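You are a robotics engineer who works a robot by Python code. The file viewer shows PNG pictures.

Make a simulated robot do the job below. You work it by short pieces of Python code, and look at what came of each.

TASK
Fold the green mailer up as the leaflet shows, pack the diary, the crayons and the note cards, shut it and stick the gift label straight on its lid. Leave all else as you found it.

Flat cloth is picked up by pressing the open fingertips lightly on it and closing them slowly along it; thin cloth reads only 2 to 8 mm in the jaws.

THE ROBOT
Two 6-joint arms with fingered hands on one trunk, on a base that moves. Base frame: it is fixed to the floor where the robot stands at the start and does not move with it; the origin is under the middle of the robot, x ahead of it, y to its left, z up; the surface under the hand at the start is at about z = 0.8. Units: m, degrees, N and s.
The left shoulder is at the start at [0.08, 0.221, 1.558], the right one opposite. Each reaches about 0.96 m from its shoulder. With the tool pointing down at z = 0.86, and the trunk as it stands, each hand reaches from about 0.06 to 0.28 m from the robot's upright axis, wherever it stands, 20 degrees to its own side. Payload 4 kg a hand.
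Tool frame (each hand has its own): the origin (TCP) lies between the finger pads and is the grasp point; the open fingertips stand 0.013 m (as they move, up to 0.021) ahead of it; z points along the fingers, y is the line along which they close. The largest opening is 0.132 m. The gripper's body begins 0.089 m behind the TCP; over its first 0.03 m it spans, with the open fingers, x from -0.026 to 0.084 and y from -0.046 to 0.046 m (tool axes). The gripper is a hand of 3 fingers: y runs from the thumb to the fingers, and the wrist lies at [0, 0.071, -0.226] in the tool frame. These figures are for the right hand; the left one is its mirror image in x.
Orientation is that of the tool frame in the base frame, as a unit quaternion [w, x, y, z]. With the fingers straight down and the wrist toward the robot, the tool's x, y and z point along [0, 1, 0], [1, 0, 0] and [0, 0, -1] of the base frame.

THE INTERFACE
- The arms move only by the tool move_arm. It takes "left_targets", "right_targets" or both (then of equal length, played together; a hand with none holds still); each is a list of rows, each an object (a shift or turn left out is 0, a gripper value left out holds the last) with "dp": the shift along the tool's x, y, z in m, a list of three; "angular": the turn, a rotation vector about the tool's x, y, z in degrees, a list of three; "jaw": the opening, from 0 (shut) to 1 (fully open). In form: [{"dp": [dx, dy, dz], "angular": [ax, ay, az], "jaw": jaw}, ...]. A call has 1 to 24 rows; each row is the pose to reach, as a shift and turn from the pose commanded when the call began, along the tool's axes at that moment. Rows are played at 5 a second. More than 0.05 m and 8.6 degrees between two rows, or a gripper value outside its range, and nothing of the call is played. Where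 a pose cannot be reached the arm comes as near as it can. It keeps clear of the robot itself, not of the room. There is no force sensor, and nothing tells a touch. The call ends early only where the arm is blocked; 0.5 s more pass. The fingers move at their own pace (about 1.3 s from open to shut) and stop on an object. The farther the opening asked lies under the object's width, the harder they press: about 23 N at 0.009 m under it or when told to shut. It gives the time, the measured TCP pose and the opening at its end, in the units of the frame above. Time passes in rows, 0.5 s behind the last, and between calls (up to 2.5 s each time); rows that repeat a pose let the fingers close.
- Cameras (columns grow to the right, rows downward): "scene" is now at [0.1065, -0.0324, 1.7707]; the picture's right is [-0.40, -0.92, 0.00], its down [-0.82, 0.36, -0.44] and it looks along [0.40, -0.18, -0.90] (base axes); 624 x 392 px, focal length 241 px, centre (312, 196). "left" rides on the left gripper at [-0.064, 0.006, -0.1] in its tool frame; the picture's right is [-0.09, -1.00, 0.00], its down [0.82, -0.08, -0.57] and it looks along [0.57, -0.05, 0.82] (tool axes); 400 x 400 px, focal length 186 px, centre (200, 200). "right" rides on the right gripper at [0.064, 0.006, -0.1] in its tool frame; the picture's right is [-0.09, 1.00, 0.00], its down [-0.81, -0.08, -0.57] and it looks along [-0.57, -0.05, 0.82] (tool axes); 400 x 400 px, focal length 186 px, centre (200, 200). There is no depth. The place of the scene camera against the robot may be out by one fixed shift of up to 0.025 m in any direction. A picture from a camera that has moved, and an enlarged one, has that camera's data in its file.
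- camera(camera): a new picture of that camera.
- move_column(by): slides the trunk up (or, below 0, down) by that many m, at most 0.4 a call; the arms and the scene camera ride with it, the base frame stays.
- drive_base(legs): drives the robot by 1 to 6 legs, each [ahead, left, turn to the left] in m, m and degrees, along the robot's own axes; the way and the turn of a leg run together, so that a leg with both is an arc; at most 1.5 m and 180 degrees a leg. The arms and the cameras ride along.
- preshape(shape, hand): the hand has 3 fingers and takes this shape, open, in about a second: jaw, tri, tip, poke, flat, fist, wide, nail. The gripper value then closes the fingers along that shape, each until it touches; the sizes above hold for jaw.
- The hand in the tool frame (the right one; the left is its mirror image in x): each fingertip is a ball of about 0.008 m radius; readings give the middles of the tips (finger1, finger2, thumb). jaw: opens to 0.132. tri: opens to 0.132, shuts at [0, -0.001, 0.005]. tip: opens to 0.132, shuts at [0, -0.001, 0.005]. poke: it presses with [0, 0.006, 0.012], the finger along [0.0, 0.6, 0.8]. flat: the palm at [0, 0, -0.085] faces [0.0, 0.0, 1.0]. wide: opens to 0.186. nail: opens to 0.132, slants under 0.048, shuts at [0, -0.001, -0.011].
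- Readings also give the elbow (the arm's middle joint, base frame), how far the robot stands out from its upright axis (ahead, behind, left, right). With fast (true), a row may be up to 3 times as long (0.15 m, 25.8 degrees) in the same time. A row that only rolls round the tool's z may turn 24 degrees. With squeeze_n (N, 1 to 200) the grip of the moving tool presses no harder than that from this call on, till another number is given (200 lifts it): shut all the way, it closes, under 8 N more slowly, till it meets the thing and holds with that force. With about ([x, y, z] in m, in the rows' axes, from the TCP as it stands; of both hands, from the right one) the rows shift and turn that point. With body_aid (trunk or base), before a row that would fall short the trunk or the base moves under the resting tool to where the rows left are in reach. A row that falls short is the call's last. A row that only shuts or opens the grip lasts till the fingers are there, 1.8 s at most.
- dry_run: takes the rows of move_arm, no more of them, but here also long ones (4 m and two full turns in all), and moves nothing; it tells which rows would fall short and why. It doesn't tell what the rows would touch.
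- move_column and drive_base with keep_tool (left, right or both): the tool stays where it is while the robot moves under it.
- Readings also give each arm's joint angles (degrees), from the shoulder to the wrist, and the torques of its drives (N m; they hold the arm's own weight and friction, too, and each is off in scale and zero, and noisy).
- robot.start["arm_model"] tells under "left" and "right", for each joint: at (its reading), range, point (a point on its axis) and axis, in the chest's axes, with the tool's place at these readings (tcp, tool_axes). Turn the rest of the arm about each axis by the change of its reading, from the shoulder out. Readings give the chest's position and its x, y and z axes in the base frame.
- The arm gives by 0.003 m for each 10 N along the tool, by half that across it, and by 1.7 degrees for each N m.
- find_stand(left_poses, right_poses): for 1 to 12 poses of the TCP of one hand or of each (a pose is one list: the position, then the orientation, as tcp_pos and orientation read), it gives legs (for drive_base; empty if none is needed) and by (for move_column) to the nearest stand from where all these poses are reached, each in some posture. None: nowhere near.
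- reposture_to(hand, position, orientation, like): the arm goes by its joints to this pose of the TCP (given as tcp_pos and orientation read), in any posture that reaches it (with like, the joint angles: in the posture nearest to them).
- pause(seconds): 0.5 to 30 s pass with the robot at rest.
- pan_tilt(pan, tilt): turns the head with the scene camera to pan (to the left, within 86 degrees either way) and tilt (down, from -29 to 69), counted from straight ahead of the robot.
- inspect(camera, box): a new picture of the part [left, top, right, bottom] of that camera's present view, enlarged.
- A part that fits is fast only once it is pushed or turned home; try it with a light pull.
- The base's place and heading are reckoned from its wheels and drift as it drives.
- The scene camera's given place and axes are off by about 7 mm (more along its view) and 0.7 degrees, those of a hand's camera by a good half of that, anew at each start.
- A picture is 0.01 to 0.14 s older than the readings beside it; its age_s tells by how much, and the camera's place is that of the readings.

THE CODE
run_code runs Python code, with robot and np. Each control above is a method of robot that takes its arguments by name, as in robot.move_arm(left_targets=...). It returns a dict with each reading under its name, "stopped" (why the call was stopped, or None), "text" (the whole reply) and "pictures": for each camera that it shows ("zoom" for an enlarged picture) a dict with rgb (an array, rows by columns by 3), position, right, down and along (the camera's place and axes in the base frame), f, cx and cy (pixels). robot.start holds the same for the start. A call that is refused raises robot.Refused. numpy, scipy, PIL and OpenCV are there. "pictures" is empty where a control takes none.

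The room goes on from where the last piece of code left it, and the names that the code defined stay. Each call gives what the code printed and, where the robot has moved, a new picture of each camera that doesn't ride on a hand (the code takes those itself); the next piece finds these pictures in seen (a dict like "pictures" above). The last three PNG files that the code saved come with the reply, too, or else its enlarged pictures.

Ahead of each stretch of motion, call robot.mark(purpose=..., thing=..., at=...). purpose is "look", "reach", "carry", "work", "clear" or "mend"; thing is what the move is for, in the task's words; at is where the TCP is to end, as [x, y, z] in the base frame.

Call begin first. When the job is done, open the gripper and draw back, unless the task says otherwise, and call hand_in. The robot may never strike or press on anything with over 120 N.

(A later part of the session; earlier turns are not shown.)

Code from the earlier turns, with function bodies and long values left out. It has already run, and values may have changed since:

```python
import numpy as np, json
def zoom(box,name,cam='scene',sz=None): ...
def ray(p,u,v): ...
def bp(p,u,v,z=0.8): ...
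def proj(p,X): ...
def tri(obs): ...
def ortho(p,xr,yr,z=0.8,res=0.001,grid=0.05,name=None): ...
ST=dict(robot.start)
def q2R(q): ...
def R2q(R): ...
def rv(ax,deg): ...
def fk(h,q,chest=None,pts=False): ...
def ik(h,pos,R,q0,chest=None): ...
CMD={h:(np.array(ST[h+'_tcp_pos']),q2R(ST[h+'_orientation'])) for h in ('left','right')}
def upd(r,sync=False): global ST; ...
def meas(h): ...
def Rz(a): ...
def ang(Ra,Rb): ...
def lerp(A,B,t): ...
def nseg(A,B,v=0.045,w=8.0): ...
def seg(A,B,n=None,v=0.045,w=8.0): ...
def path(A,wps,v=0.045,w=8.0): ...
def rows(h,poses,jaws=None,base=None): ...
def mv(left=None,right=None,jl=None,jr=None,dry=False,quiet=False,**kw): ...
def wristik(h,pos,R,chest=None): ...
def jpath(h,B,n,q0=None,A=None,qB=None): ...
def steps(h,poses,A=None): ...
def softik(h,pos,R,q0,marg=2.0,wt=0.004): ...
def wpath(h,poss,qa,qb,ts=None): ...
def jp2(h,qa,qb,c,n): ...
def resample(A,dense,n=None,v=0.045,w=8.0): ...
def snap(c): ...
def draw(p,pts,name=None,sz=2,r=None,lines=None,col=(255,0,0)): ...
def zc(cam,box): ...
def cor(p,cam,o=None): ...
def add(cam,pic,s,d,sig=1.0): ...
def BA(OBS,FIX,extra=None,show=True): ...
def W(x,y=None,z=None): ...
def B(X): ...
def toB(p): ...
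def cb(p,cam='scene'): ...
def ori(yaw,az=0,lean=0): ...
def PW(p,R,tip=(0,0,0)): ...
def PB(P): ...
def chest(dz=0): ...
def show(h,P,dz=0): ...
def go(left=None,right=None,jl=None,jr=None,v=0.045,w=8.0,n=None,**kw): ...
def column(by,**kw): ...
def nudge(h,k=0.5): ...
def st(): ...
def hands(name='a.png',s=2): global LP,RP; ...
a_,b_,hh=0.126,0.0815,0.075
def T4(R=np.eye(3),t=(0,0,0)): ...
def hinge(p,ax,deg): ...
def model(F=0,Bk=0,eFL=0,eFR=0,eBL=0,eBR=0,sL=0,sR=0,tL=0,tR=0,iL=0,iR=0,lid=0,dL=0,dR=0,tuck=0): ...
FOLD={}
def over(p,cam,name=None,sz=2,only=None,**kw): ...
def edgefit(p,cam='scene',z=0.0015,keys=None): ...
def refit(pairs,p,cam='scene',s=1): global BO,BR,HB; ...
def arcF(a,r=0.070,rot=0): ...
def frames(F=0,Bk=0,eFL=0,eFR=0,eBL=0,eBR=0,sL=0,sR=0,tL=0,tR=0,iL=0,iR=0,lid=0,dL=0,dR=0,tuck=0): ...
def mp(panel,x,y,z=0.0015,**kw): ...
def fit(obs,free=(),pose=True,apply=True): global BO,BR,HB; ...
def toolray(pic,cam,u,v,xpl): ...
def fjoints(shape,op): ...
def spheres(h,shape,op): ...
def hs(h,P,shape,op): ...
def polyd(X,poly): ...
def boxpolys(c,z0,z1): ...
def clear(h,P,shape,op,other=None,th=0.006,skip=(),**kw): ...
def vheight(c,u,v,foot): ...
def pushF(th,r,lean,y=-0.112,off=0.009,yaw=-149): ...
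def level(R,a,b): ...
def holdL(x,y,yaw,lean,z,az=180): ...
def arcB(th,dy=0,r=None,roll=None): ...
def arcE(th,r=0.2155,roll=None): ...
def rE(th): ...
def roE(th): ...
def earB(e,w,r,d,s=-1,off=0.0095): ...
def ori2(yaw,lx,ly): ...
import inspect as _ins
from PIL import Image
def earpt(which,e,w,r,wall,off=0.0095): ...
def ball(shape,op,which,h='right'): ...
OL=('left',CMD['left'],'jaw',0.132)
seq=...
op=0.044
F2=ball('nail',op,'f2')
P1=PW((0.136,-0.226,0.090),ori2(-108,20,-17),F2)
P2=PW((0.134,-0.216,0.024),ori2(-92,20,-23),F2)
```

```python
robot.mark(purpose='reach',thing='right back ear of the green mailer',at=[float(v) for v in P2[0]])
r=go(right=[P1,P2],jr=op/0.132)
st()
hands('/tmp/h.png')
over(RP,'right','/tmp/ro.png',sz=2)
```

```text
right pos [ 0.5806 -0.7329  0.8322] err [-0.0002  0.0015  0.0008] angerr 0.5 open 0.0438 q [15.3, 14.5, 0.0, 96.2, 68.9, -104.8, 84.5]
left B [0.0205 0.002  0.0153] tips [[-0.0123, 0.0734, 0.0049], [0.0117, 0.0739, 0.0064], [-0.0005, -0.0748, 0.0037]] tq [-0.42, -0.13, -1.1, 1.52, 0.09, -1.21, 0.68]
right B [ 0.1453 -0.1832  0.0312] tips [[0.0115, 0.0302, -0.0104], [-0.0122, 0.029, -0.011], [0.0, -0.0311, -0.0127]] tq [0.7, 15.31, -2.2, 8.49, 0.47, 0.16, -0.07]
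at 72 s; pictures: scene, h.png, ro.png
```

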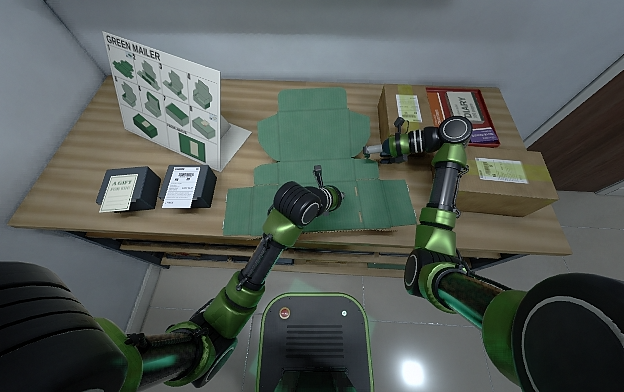

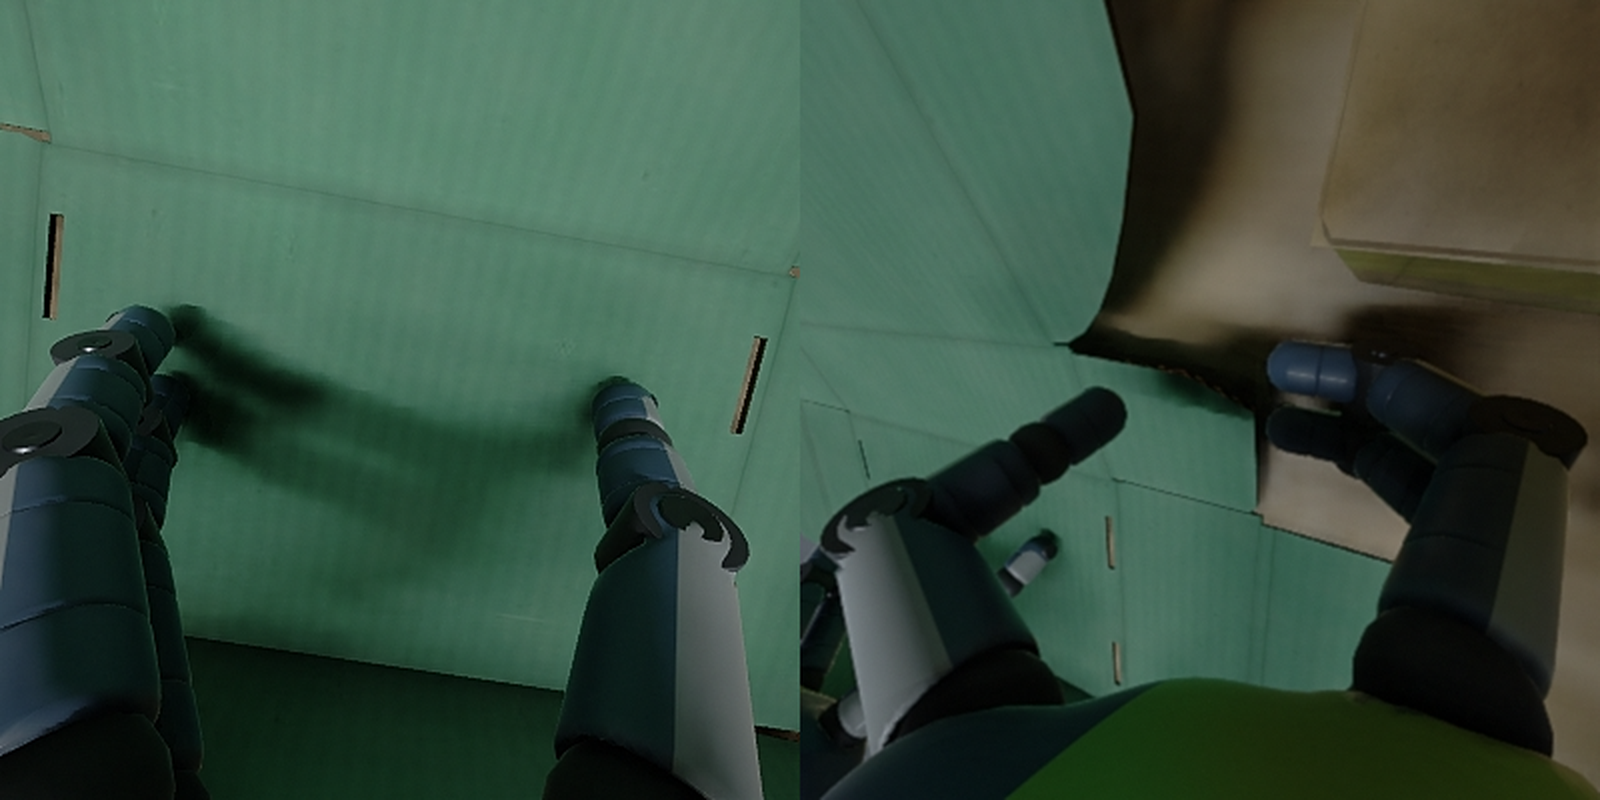

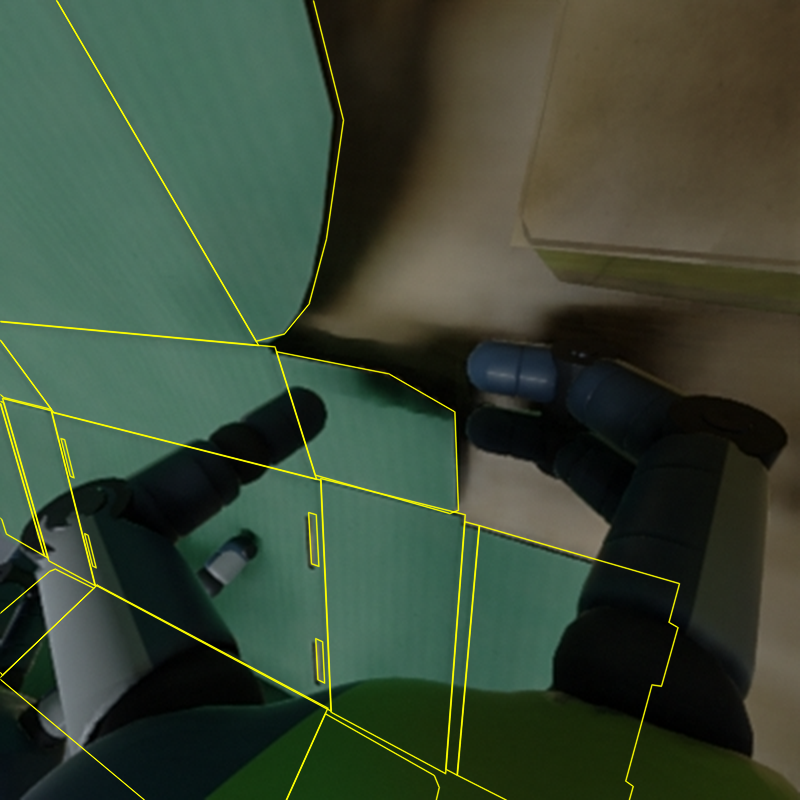

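```python
seq=[((0.134,-0.212,0.0100),-92,20,-23,2,18),
 ((0.134,-0.200,0.0095),-92,20,-23,2,18),
 ((0.134,-0.190,0.0110),-92,20,-23,4,19)]
for e,wall,r,w,ly,lx in [(15,22,0.065,0.048,-23,20),(35,26,0.063,0.046,-22,20),(60,25,0.062,0.042,-18,20),(85,20,0.061,0.035,-14,20),(108,15,0.061,0.029,-10,20),(130,11,0.061,0.026,-8,20)]:
    seq.append((tuple(earpt('BR',e,w,r,wall)),-92,lx,ly,e,wall))
pp=[]
for p,yaw,lx,ly,e,wall in seq:
    P=PW(p,ori2(yaw,lx,ly),F2); pp.append(P)
    print(np.round(p,3),e,wall,clear('right',P,'nail',op,other=OL,th=0.004,eBR=e,Bk=wall))
robot.mark(purpose='work',thing='fold in the right back ear',at=[float(v) for v in pp[-1][0]])
r=mv(right=pp,jr=None)
st()
hands('/tmp/h.png')
over(RP,'right','/tmp/ro.png',sz=2,eBR=130,Bk=11)
zp=zoom([230,90,430,230],'/tmp/z1.png',sz=2)
```

```text
[ 0.134 -0.212  0.01 ] 2 18 ['!carton1-f1mid 14', '!carton2-wrist 18', 'table-f2tip 2']
[ 0.134 -0.2    0.01 ] 2 18 ['eBR-f2tip 3', '!carton1-f1mid 16', 'table-f2tip 1']
[ 0.134 -0.19   0.011] 4 19 ['eBR-f2dist 3', '!carton1-f1prox 19', 'table-f2tip 3']
[ 0.123 -0.189  0.026] 15 22 ['eBR-f2tip 2', 'eBR-f2dist 2']
[ 0.11  -0.18   0.047] 35 26 ['eBR-f2tip 1']
[ 0.099 -0.163  0.063] 60 25 ['eBR-f2tip 2', 'eBR-f1tip 3']
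[ 0.094 -0.138  0.069] 85 20 ['eBR-f2tip 2', 'eBR-f1tip 2']
[ 0.094 -0.113  0.067] 108 15 ['eBR-f2tip 2', 'eBR-f1tip 3', 'HAND thprox-cam 33']
[ 0.097 -0.091  0.058] 130 11 ['eBR-f2tip 2', 'HAND palm-cam 28']
right pos [ 0.5511 -0.6057  0.8564] err [-0.0012  0.0032 -0.0011] angerr 0.3 open 0.0442 q [-7.7, 7.6, 0.0, 115.6, 46.2, -94.7, 103.5]
left B [0.0207 0.0021 0.015 ] tips [[-0.0123, 0.0734, 0.0049], [0.0119, 0.0744, 0.0056], [-0.0005, -0.0748, 0.0037]] tq [-0.08, -0.87, -0.85, 2.4, 0.34, -1.06, 0.54]
right B [ 0.1099 -0.0575  0.0554] tips [[0.0115, 0.0302, -0.0104], [-0.0115, 0.0295, -0.0104], [0.0, -0.0311, -0.0127]] tq [1.27, 13.04, -2.85, 8.23, 0.5, 0.38, -0.01]
at 75 s; pictures: scene, h.png, ro.png, z1.png
```

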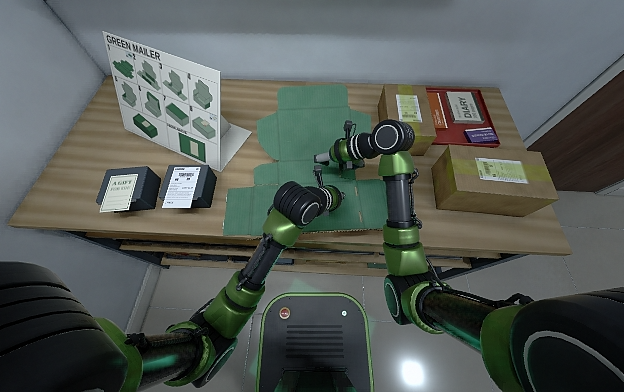

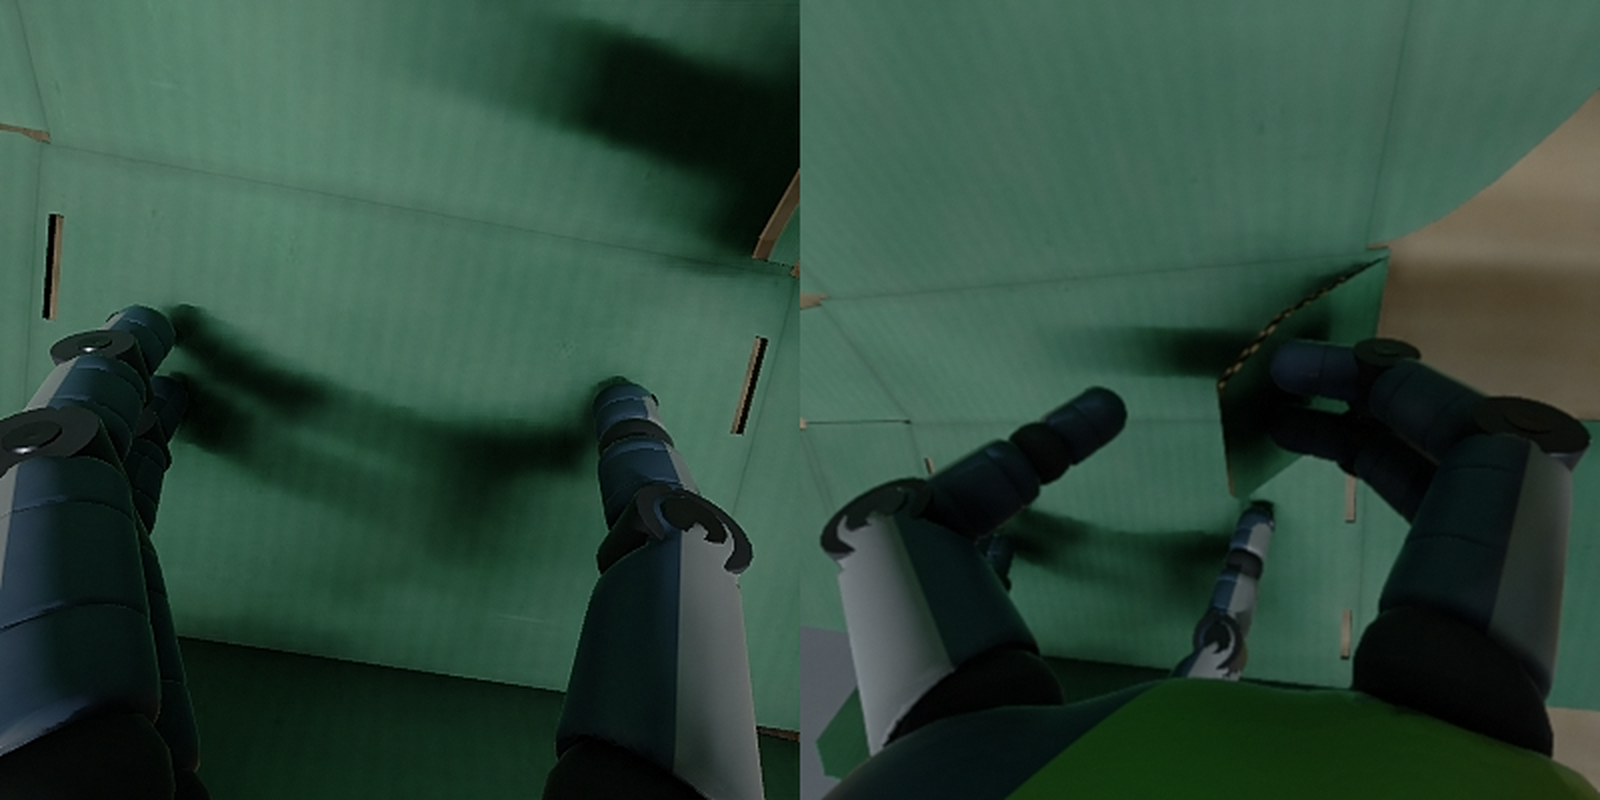

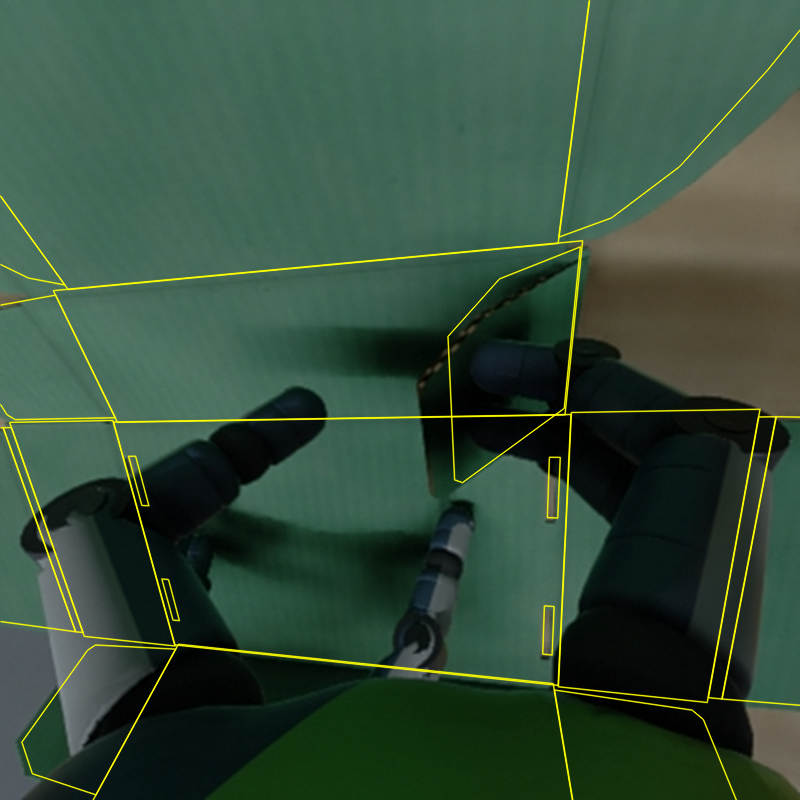

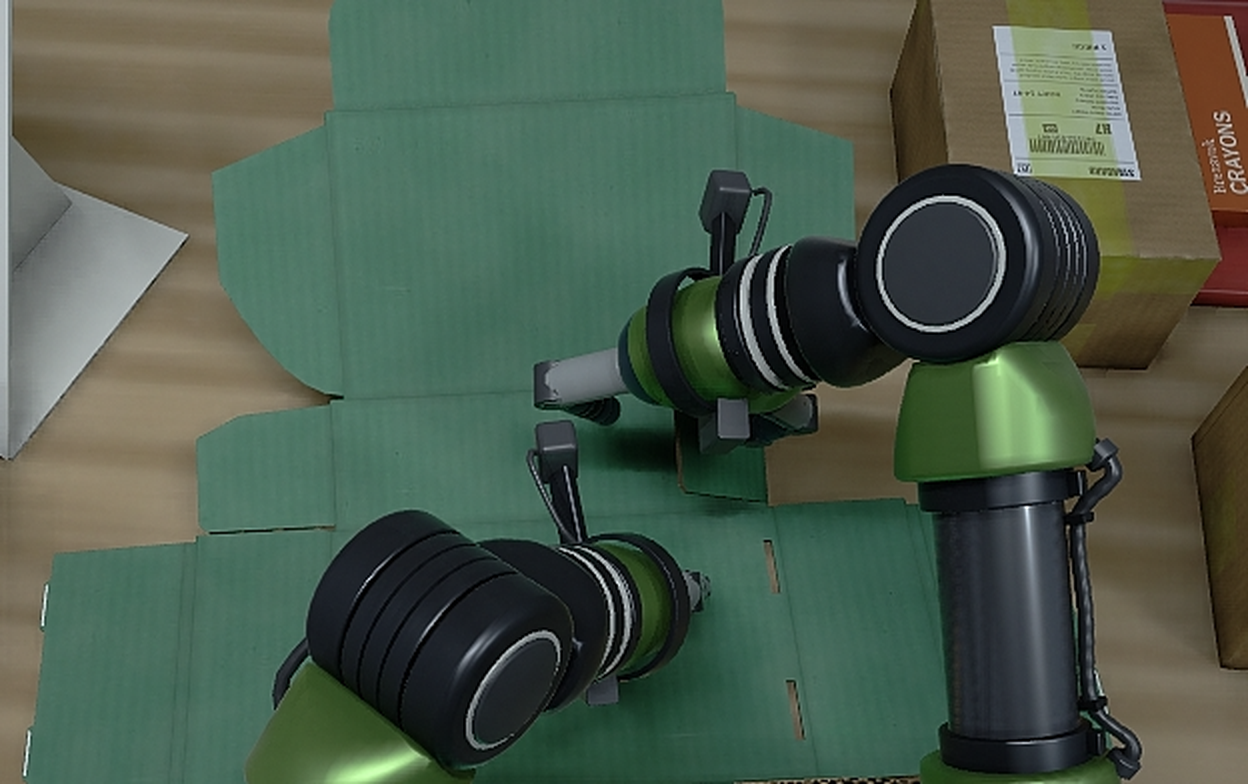

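```python
sv=dict(FOLD); FOLD.update(eBR=135,Bk=16)
fit([(RP,'right',2,[('eBR',0.139,-0.2,419,388),('eBR',0.088,-0.2,431,494),('back',0.1567,-0.1233,588,255),('lid',0.1567,-0.1145,566,246)])],free=('eBR','Bk'),pose=False)
over(RP,'right','/tmp/ro.png',sz=2)
zz=zc('right',[180,100,320,260]); Image.fromarray(np.clip(zz['rgb'].astype(float)*1.8,0,255).astype('uint8')).resize((900,1028)).save('/tmp/zz.png'); print(zz['rgb'].shape)
```

```text
shift [-0.  0.  0.] {'eBR': np.float64(139.2), 'Bk': np.float64(24.8)} res mm [ 0.5 -0.6  1.  -1.   2.7 -1.7  0.9  2.3]
BO [ 0.444  -0.5431  0.801 ] -2.648801218191781
(400, 400, 3)
at 75 s; pictures: ro.png, zz.png
```

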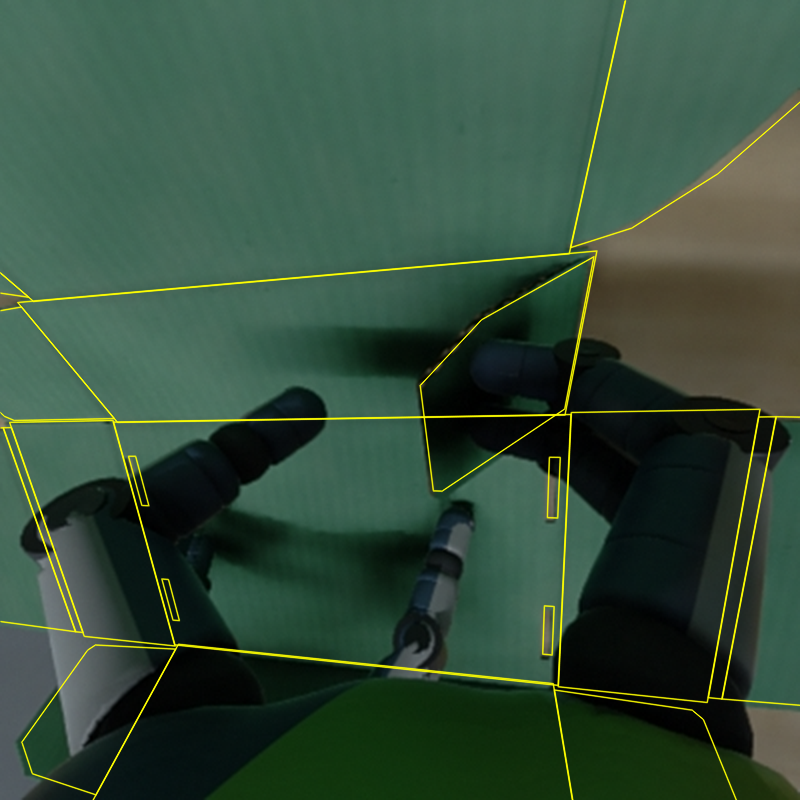

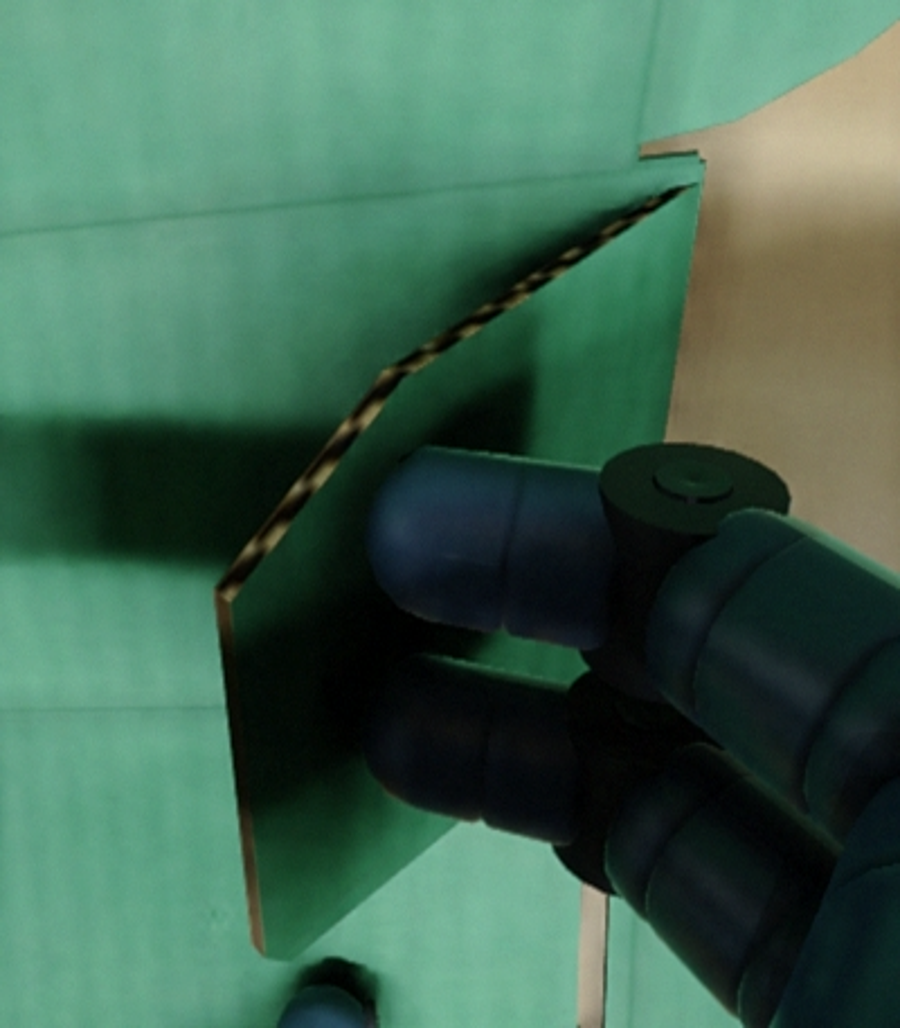

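```python
FOLD.update(Bk=20,eBR=137)
P=PW(earpt('BR',151,0.031,0.060,20),ori2(-92,20,-7),F2)
print(clear('right',P,'nail',op,other=OL,th=0.004,eBR=151,Bk=20), PB(P)[0], PB(meas('right'))[0])
r=mv(right=[P])
hands('/tmp/h.png')
over(RP,'right','/tmp/ro.png',sz=2,eBR=151,Bk=20)
```

```text
['eBR-f2tip 1', 'eBR-f1tip 2', 'HAND palm-cam 12'] [ 0.1124 -0.0448  0.0449] [ 0.1099 -0.0575  0.0554]
right pos [ 0.552  -0.592   0.8449] err [-0.0021  0.0011 -0.001 ] angerr 0.4 open 0.0439 q [-10.5, 7.1, 0.0, 114.2, 43.6, -92.0, 104.0]
at 75 s; pictures: scene, h.png, ro.png
```

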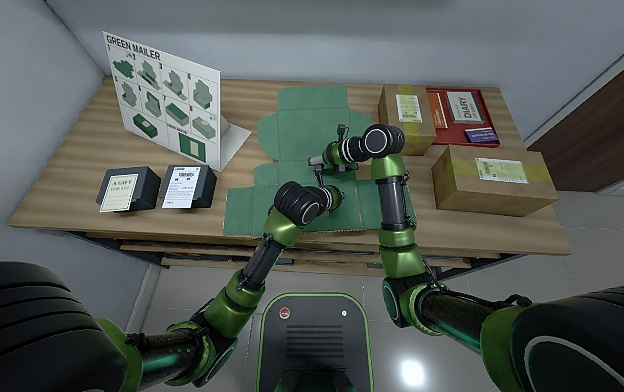

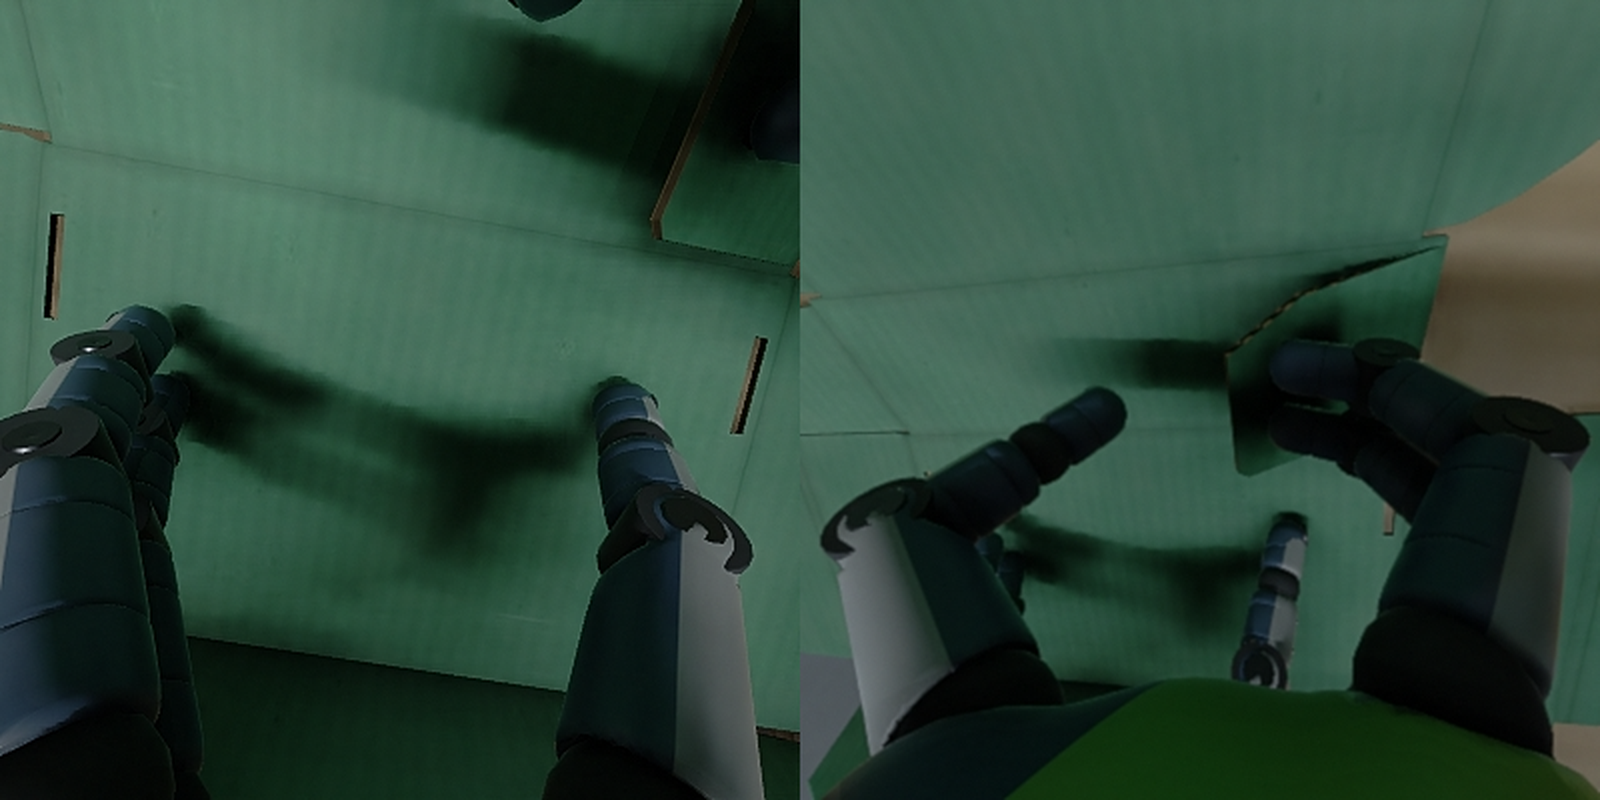

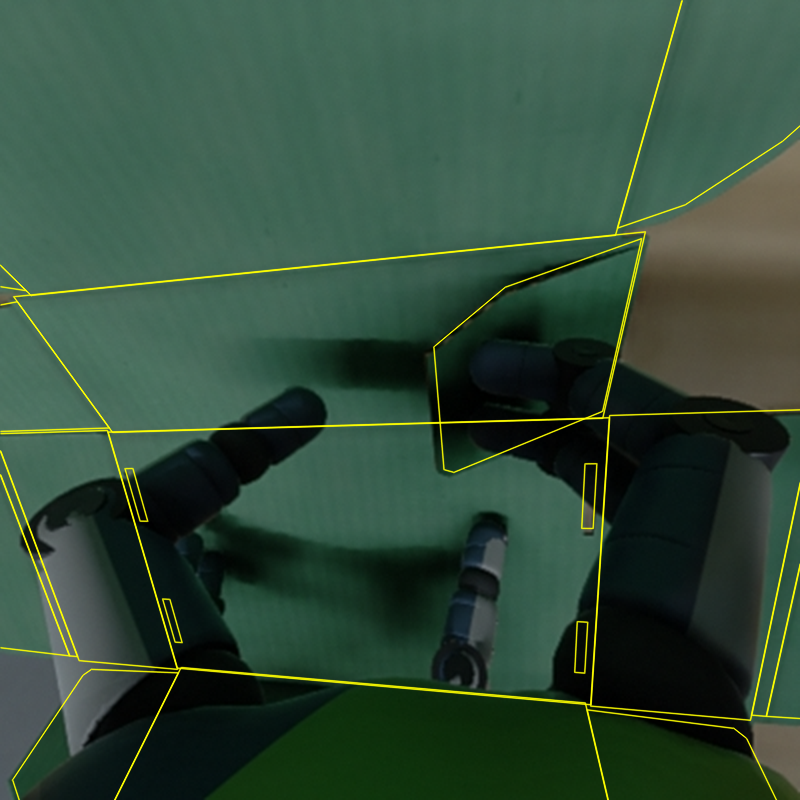

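```python
pp=[]
for e,lx,ly in [(164,16,-11),(176,15,-14)]:
    P=PW(earpt('BR',e,0.032,0.058,19),ori2(-92,lx,ly),F2); pp.append(P)
    print(clear('right',P,'nail',op,other=OL,th=0.006,eBR=e,Bk=19), PB(P)[0])
r=mv(right=pp)
st()
hands('/tmp/h.png')
over(RP,'right','/tmp/ro.png',sz=2,eBR=176,Bk=19)
```

```text
['eBR-f1tip 0', 'eBR-f2tip 2', 'eBR-f1dist 5', 'HAND block-cam 18'] [ 0.1174 -0.0392  0.0344]
['back-f1tip 3', 'back-f2tip 5', 'back-f1dist 5', 'eBR-f1tip -0', 'eBR-f2tip 2', 'eBR-f1dist 3', 'HAND block-cam 23'] [ 0.1207 -0.0349  0.0248]
right pos [ 0.5612 -0.5821  0.8253] err [-0.0017  0.0015 -0.0005] angerr 0.4 open 0.0439 q [-7.8, 9.4, 0.0, 106.4, 52.2, -91.6, 102.6]
left B [0.0208 0.0021 0.0149] tips [[-0.0123, 0.0734, 0.0049], [0.0122, 0.0743, 0.005], [-0.0005, -0.0748, 0.0037]] tq [-0.1, -0.91, -1.88, 1.82, 0.21, -1.1, 0.61]
right B [ 0.1189 -0.0335  0.0243] tips [[0.0115, 0.0302, -0.0104], [-0.0115, 0.0295, -0.0104], [0.0, -0.0311, -0.0127]] tq [1.45, 13.33, -2.59, 7.66, 0.53, 0.39, -0.07]
at 76 s; pictures: scene, h.png, ro.png
```

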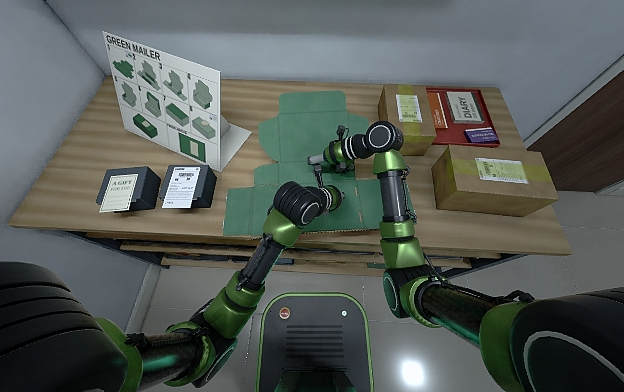

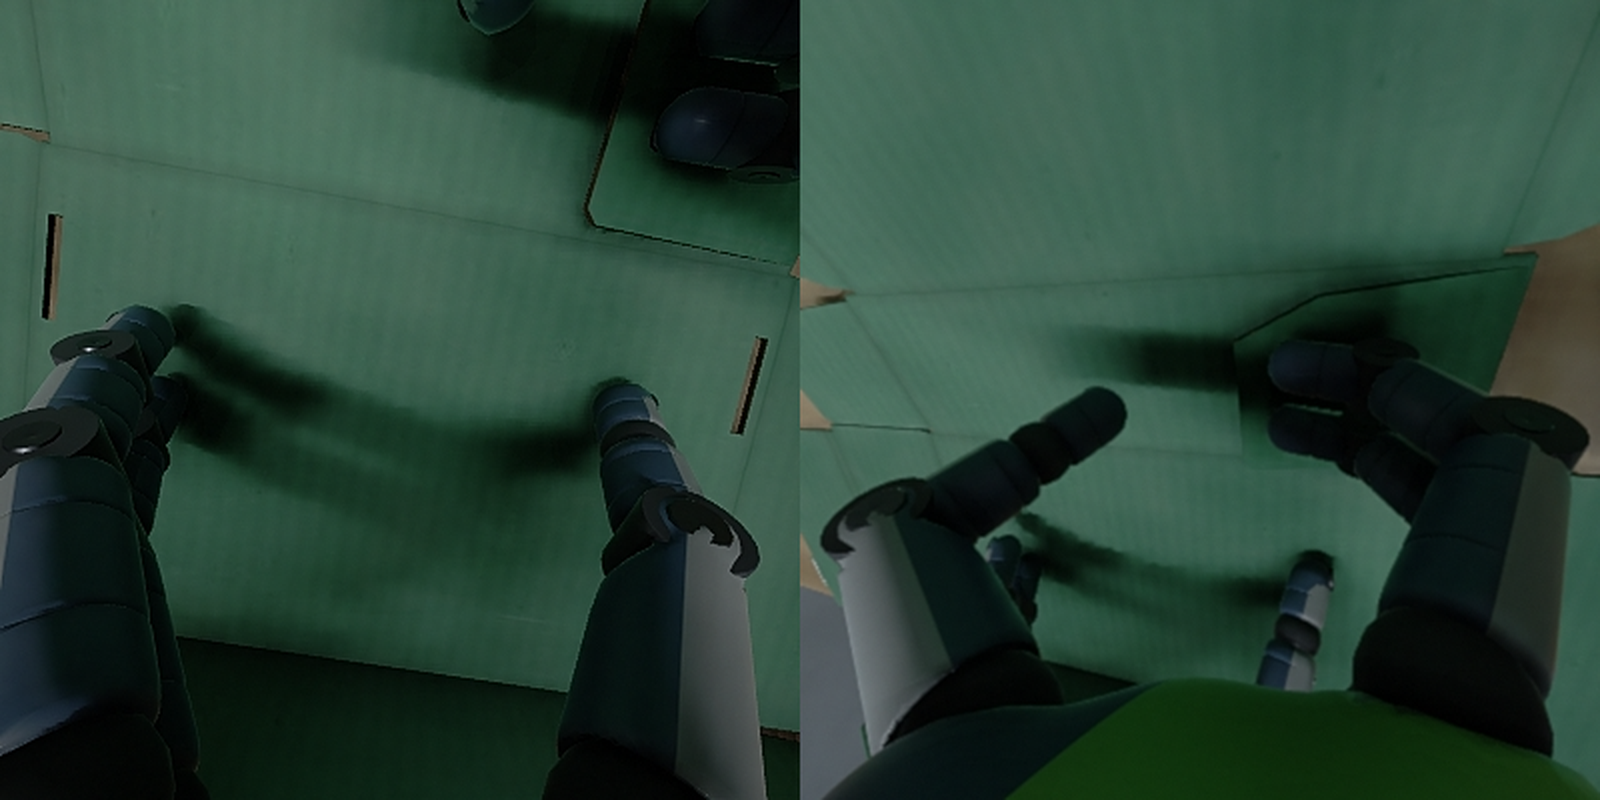

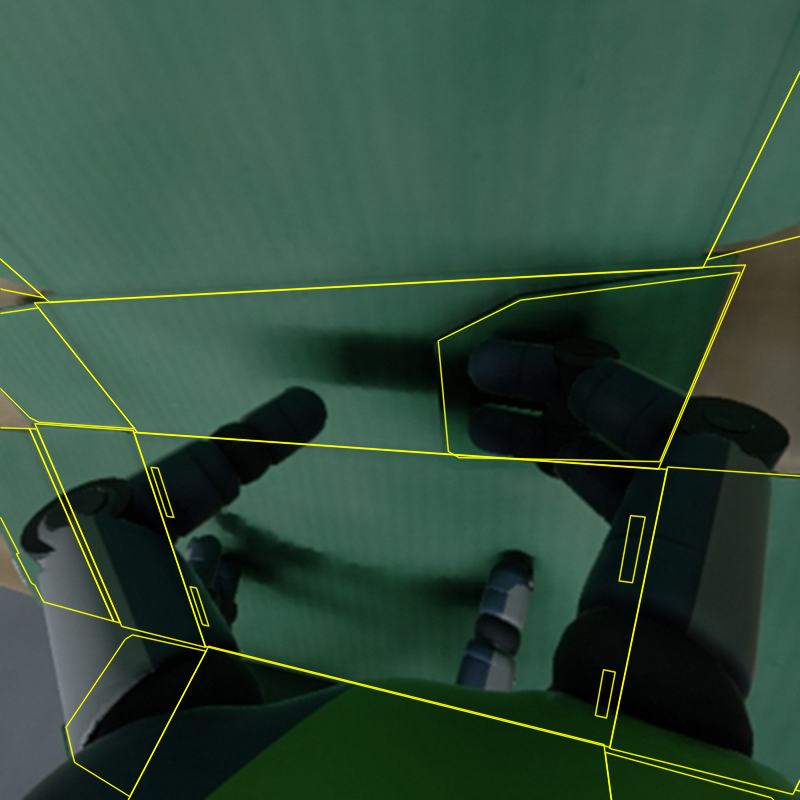

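```python
FOLD.update(eBR=85,Bk=18)
def ori3(yaw,lx,ly,spin):
    """as ori2, then spun by 'spin' about the front wall's up axis"""
    u=np.array([-np.cos(np.radians(69)),0,np.sin(np.radians(69))])
    return rv(u*spin)@ori2(yaw,lx,ly)
opf=0.044
FF=ball('nail',opf,'ff')
print('A: fingers')
for e,w,r_,ly,spin,which in [(-18,0.05,0.06,-36,-25,'f1'),(0,0.05,0.06,-36,-22,'f1'),(30,0.052,0.06,-36,-12,'f1'),(60,0.053,0.06,-36,-5,'f1'),(90,0.053,0.058,-38,0,'f2'),(120,0.052,0.056,-40,10,'f2'),(150,0.05,0.054,-42,20,'f2'),(170,0.05,0.054,-42,25,'f2')]:
    R=rv(np.array([-np.cos(np.radians(69)),0,np.sin(np.radians(69))])*spin)@rv([0,-21,0])@ori2(-90,0,ly)
    P=PW(earpt('FR',e,w,r_,69),R,ball('nail',opf,which))
    print(e,clear('right',P,'nail',opf,other=OL,th=0.006,eFR=max(e,-6)))
    for dz in (0,0.16): show('right',P,dz)
```

```text
A: fingers
Traceback (most recent call last):
  File "code86", line 10, in <module>
    R=rv(np.array([-np.cos(np.radians(69)),0,np.sin(np.radians(69))])*spin)@rv([0,-21,0])@ori2(-90,0,ly)
      ~~^^^^^^^^^^^^^^^^^^^^^^^^^^^^^^^^^^^^^^^^^^^^^^^^^^^^^^^^^^^^^^^^^^^
TypeError: rv() missing 1 required positional argument: 'deg'
at 76 s; pictures: none, as the robot has not moved
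```

```python
uF=lambda F=69: np.array([-np.cos(np.radians(F)),0,np.sin(np.radians(F))])
def oriF(yaw,ly,spin,lx=21): return rv(uF(),spin)@ori2(yaw,lx,ly)
print('A: fingers')
for e,w,r_,ly,spin,which in [(-18,0.05,0.06,-36,-25,'f1'),(0,0.05,0.06,-36,-22,'f1'),(30,0.052,0.06,-36,-12,'f1'),(60,0.053,0.06,-36,-5,'f1'),(90,0.053,0.058,-38,0,'f2'),(120,0.052,0.056,-40,10,'f2'),(150,0.05,0.054,-42,20,'f2'),(168,0.05,0.054,-42,25,'f2')]:
    P=PW(earpt('FR',e,w,r_,69),oriF(-90,ly,spin),ball('nail',opf,which))
    print(e,clear('right',P,'nail',opf,other=OL,th=0.006,eFR=max(e,-6)))
    for dz in (0,0.16): show('right',P,dz)
print('B: thumb')
for e,w,r_,ly,yaw,o in [(-18,0.05,0.06,-20,-135,0.09),(0,0.05,0.06,-20,-138,0.09),(30,0.05,0.06,-20,-145,0.09),(60,0.05,0.06,-20,-150,0.09),(90,0.05,0.058,-20,-155,0.09),(120,0.05,0.056,-22,-158,0.08),(150,0.05,0.054,-24,-160,0.06),(168,0.05,0.054,-24,-160,0.05)]:
    P=PW(earpt('FR',e,w,r_,69),ori2(yaw,15,ly),ball('jaw',o,'th'))
    print(e,clear('right',P,'jaw',o,other=OL,th=0.006,eFR=max(e,-6)))
    for dz in (0,0.16): show('right',P,dz)
```

```text
A: fingers
-18 []
right [-0.1267 -0.1448  0.0471] [[46, -33, 132, 89, -112, 79], [46, -33, 132, -91, 112, -101]]
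right [-0.1267 -0.1448  0.0471] [[46, -29, 103, 79, -109, 52], [46, -29, 103, -101, 109, -128]]
0 ['eFR-f1tip 2', 'eFR-f1dist 5', 'eFR-thtip 5']
right [-0.1114 -0.1507  0.053 ] [[43, -29, 131, 89, -112, 82], [43, -29, 131, -91, 112, -98]]
right [-0.1114 -0.1507  0.053 ] [[43, -26, 103, 79, -109, 55], [43, -26, 103, -101, 109, -125]]
30 ['eFR-f1tip 2']
right [-0.0882 -0.1478  0.064 ] [[35, -21, 130, 89, -114, 87], [35, -21, 130, -91, 114, -93]]
right [-0.0882 -0.1478  0.064 ] [[35, -20, 103, 78, -110, 58], [35, -21, 103, -102, 110, -122]]
60 ['eFR-f1tip 2']
right [-0.0684 -0.1302  0.0727] [[27, -16, 129, 87, -113, 90], [27, -16, 129, -93, 113, -90]]
right [-0.0684 -0.1302  0.0727] [[27, -17, 103, 77, -109, 61], [27, -17, 103, -103, 109, -119]]
90 ['eFR-f2tip 1', 'eFR-f1tip 3', 'HAND thmid-palm 23']
right [-0.0388 -0.1028  0.0852] [[19, -10, 126, 87, -111, 93], [19, -10, 126, -93, 111, -87]]
right [-0.0388 -0.1028  0.0852] [[19, -12, 101, 78, -107, 64], [19, -12, 101, -102, 107, -116]]
120 ['eFR-f2tip 1', 'HAND thmid-neck 2']
right [-0.0483 -0.0723  0.0816] [[12, -7, 124, 87, -114, 93], [12, -7, 124, -93, 114, -87]]
right [-0.0483 -0.0723  0.0816] [[12, -10, 100, 76, -110, 64], [12, -10, 100, -104, 110, -116]]
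150 ['eFR-f2tip 1', 'HAND thtip-block -1']
right [-0.0698 -0.0497  0.0723] []
right [-0.0698 -0.0497  0.0723] [[6, -9, 98, 74, -115, 62], [6, -9, 98, -106, 115, -118]]
168 ['eFR-f2tip 1', 'HAND thtip-block 16']
right [-0.0861 -0.0409  0.0661] []
right [-0.0861 -0.0409  0.0661] []
B: thumb
-18 ['table-f1tip -15']
right [-0.1593 -0.2144  0.0203] [[52, -29, 138, 69, -111, 104], [52, -29, 138, -111, 111, -76]]
right [-0.1593 -0.2144  0.0203] [[52, -29, 111, 62, -100, 79], [52, -29, 111, -118, 100, -101]]
0 ['eFR-thdist -3', 'eFR-thmid 0', 'eFR-thtip 2', 'table-f1tip -9']
right [-0.1444 -0.2183  0.0269] [[49, -28, 138, 69, -108, 109], [49, -28, 138, -111, 108, -71]]
right [-0.1444 -0.2183  0.0269] [[49, -28, 111, 63, -96, 84], [49, -28, 111, -117, 96, -96]]
30 ['eFR-thdist -0', 'eFR-thtip 2', 'eFR-thmid 3', 'table-f1tip 3']
right [-0.1196 -0.2103  0.0387] [[42, -27, 140, 65, -98, 119], [42, -27, 140, -115, 98, -61]]
right [-0.1196 -0.2103  0.0387] [[42, -28, 114, 64, -87, 95], [42, -28, 114, -116, 87, -85]]
60 ['eFR-thtip 2', 'eFR-thdist 3']
right [-0.0985 -0.1881  0.0485] [[33, -27, 142, 60, -89, 129], [33, -27, 142, -120, 89, -51]]
right [-0.0985 -0.1881  0.0485] [[33, -29, 116, 63, -76, 104], [33, -29, 116, -117, 76, -76]]
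90 ['eFR-thtip 2', 'eFR-thdist 4']
right [-0.0909 -0.1556  0.0532] [[22, -30, 144, 53, -78, 138], [22, -30, 144, -127, 78, -42]]
right [-0.0909 -0.1556  0.0532] [[22, -32, 118, 61, -63, 113], [22, -32, 118, -119, 63, -67]]
120 ['eFR-thtip 1', 'eFR-thdist 5']
right [-0.0922 -0.1221  0.0532] [[13, -32, 145, 48, -70, 146], [13, -32, 145, -132, 70, -34]]
right [-0.0922 -0.1221  0.0532] [[13, -34, 119, 60, -53, 120], [13, -34, 119, -120, 53, -60]]
150 ['eFR-thtip 1', 'eFR-thdist 6', 'HAND thmid-palm 34']
right [-0.1008 -0.0952  0.0504] [[5, -35, 145, 44, -63, 151], [5, -35, 145, -136, 63, -29]]
right [-0.1008 -0.0952  0.0504] [[5, -35, 119, 60, -46, 125], [5, -35, 119, -120, 46, -55]]
168 ['eFR-thtip 1', 'HAND thmid-block 31']
right [-0.1102 -0.0848  0.047 ] [[2, -37, 146, 43, -59, 153], [2, -37, 146, -137, 59, -27]]
right [-0.1102 -0.0848  0.047 ] [[2, -37, 119, 60, -42, 126], [2, -37, 119, -120, 42, -54]]
at 76 s; pictures: none, as the robot has not moved
```

```python
o=0.09; TH=ball('jaw',o,'th')
seqF=[(-22,0.052,0.06,-14,-150,6),(0,0.052,0.06,-14,-150,6),(30,0.052,0.06,-16,-152,6),(60,0.052,0.06,-18,-154,6),(90,0.052,0.058,-20,-156,6),(120,0.051,0.057,-22,-157,6),(146,0.05,0.056,-24,-158,6),(167,0.05,0.056,-24,-158,6)]
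ppF=[]
for e,w,r_,ly,yaw,lx in seqF:
    P=PW(earpt('FR',e,w,r_,69),ori2(yaw,lx,ly),TH); ppF.append(P)
    print(e,clear('right',P,'jaw',o,other=OL,th=0.006,eFR=max(e,-6)))
    show('right',P,0)
rel=[PW(earpt('BR',e,0.035,r_,18),ori2(yaw,15,ly),F2) for e,r_,yaw,ly in [(150,0.060,-92,-14),(120,0.064,-95,-14),(92,0.070,-100,-14),(76,0.092,-106,-14)]]
Pm=PW((0.02,-0.16,0.135),ori2(-122,10,-14),TH)
Pa=PW((-0.125,-0.181,0.115),ori2(-146,6,-14),TH)
for P in rel+[Pm,Pa]: print(PB(P)[0],clear('right',P,'nail',op,other=OL,th=0.012))
tr=resample(rel[-1],[Pm,Pa,ppF[0]]) if False else None
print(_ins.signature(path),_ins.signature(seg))
```

```text
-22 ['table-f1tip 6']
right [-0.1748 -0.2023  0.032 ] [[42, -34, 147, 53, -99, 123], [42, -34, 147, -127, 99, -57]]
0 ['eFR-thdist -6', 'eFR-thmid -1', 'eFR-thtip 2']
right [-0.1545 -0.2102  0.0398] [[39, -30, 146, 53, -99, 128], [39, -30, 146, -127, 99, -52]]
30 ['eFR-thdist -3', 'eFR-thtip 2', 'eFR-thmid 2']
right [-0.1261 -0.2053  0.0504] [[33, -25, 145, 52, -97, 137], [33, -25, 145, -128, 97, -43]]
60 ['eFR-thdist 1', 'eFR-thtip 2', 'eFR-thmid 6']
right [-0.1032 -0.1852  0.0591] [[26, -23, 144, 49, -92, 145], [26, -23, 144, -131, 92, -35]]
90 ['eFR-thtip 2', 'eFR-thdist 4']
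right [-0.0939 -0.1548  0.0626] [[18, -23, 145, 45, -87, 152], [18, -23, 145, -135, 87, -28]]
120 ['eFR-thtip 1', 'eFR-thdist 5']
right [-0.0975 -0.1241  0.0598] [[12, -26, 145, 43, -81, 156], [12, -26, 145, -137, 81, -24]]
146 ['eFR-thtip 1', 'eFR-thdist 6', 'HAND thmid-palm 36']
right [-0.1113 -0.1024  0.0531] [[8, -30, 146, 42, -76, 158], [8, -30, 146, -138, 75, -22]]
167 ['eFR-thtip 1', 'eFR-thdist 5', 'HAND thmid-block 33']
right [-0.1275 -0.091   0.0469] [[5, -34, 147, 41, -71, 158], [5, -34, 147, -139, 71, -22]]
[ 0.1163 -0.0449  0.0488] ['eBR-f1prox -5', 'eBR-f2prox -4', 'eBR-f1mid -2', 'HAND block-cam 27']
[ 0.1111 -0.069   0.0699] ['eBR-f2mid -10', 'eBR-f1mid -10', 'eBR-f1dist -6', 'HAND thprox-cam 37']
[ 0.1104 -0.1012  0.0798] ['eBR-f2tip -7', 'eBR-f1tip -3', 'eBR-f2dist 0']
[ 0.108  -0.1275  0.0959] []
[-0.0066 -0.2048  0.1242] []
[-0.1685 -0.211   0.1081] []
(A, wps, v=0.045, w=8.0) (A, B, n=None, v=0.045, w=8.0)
at 76 s; pictures: none, as the robot has not moved
```

```python
robot.mark(purpose='reach',thing='right front ear of the green mailer',at=[float(v) for v in ppF[0][0]])
column(0.13,keep_tool='both')
st()
print(PB(CMD['left'])[0],PB(CMD['right'])[0],ST['chest position'])
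```

```text
left [-0.0012 -0.0008  0.0053]
right [-0.0017  0.0015 -0.0016]
left B [0.0209 0.0021 0.0151] tips [[-0.0123, 0.0734, 0.0049], [0.0122, 0.0743, 0.005], [-0.0005, -0.0748, 0.0037]] tq [-0.98, -1.43, -2.0, 1.73, 0.42, -0.97, 0.59]
right B [ 0.1189 -0.0335  0.0232] tips [[0.0115, 0.0302, -0.0104], [-0.0115, 0.0295, -0.0104], [0.0, -0.0311, -0.0127]] tq [0.59, 10.25, -2.74, 7.53, 0.22, -0.04, 0.08]
[0.022  0.0029 0.0098] [ 0.1207 -0.0349  0.0248] [0.0195, -0.4851, 1.3976]
at 79 s; pictures: scene
```

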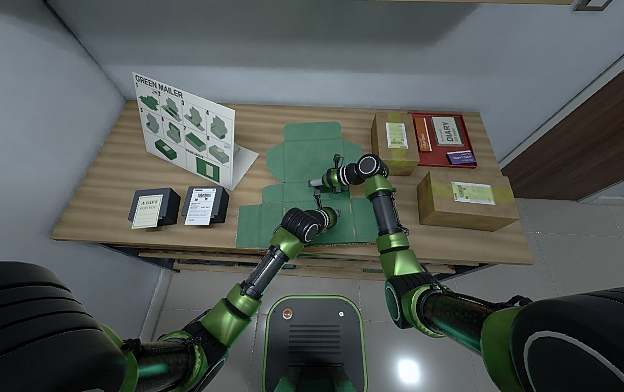

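```python
Pm=PW((0.03,-0.16,0.135),ori2(-120,10,-14),TH)
tr=path(rel[-1],[Pm,Pa,ppF[0]])
pp=rel+tr
print(len(pp))
jr=[op/0.132]*4+list(np.minimum(1,np.arange(1,len(tr)+1)/4)*(o-op)/0.132+op/0.132)
for P,j in zip(pp[3:],jr[3:]): print(PB(P)[0],clear('right',P,'jaw' if j>0.4 else 'nail',j*0.132,other=OL,th=0.012))
r=mv(right=pp,jr=jr,dry=True)
r=mv(right=pp,jr=jr)
st()
hands('/tmp/h.png')
over(RP,'right','/tmp/ro.png',sz=2)
zp=zoom([225,110,425,270],'/tmp/z1.png',sz=2)
```

```text
13
[ 0.108  -0.1275  0.0959] []
[ 0.0737 -0.1536  0.1054] []
[ 0.0393 -0.1797  0.1148] []
[ 0.005  -0.2057  0.1242] []
[-0.0384 -0.2071  0.1202] []
[-0.0817 -0.2084  0.1162] []
[-0.1251 -0.2097  0.1121] []
[-0.1685 -0.211   0.1081] []
[-0.1716 -0.2066  0.07  ] []
[-0.1748 -0.2023  0.032 ] ['eFR-thmid 7', 'eFR-thdist 8', 'table-f1tip 6']
right hand would fall short: row 10, 11, 12, 13 (row 10: the arm would meet the robot's body; short by 0.03 m and 5.0 degrees; no clear posture reaches the last pose from here; it does with the base 0.1 m ahead and 0.0 to the left; it does with the tool turned by [14.0, -26.0, -5.0] degrees about the base axes; with body_aid the robot looks for a place from which the rows are in reach)
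right fingertips at the last pose, as now bent (base frame): [[0.237, -0.761, 0.833], [0.226, -0.74, 0.837], [0.285, -0.724, 0.849]]
STOP/DEV None time_s: 82.1
left_tcp_pos: [0.4649, -0.542, 0.8161]
left_orientation: [0.25, -0.01, 0.968, 0.022]
left_opening: 0.1312
left_shape: jaw
left_fingertips: [[-0.0123, 0.0734, 0.0049], [0.0122, 0.0743, 0.005], [-0.0005, -0.0748, 0.0037]]
left_joint angles: [-35.9, -10.8, 0.0, 106.4, 13.9, -51.4, 118.4]
left_joint torques: [-0.8, -1.11, -1.43, 1.94, 0.38, -1.03, 0.56]
left_elbow: [0.0991, -0.2523, 1.0201]
right_tcp_pos: [0.3385, -0.743, 0.9154]
right_orientation: [-0.138, 0.91, -0.39, 0.021]
right_opening: 0.0878
right_shape: nail
right_fingertips: [[0.0123, 0.0533, 0.0052], [-0.0123, 0.0536, 0.0053], [0.0003, -0.0547, 0.0034]]
right_joint angles: [29.0, -23.4, 0.0, 132.6, 55.0, -94.5, 115.1]
right_joint torques: [1.13, 2.51, -2.58, 8.27, 0.45, 0.23, 0.0]
right_elbow: [-0.0164, -0.6511, 1.0394]
right hand out of reach, approached as far as the arm can: row 10 (row 10: the arm would meet the robot's body; short by 0.033 m and 5.0 degrees)
right joints allow a turn about the tool's z of: [0.0, -30.0]
trunk travel left (down, up): [-0.651, 0.189]
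robot x, y, heading: [0.0186, -0.4814, -6.2]
stands out: [0.473, 0.29, 0.321, 0.394]
chest position: [0.019, -0.4854, 1.3974]
chest axes: [[0.9943, -0.1066, 0.0003], [0.1066, 0.9943, 0.0002], [-0.0004, -0.0001, 1.0]]
head pan, tilt: [-0.1, 62.0]
right pos [ 0.3385 -0.743   0.9154] err [ 0.0785 -0.0059  0.0824] angerr 15.9 open 0.0878 q [29.0, -23.4, 0.0, 132.6, 55.0, -94.5, 115.1]
left B [0.0209 0.0021 0.0151] tips [[-0.0123, 0.0734, 0.0049], [0.0122, 0.0743, 0.005], [-0.0005, -0.0748, 0.0037]] tq [-0.8, -1.11, -1.43, 1.94, 0.38, -1.03, 0.56]
right B [-0.0961 -0.2045  0.1144] tips [[0.0123, 0.0533, 0.0052], [-0.0123, 0.0536, 0.0053], [0.0003, -0.0547, 0.0034]] tq [1.13, 2.51, -2.58, 8.27, 0.45, 0.23, 0.0]
at 82 s; pictures: scene, h.png, ro.png, z1.png
```

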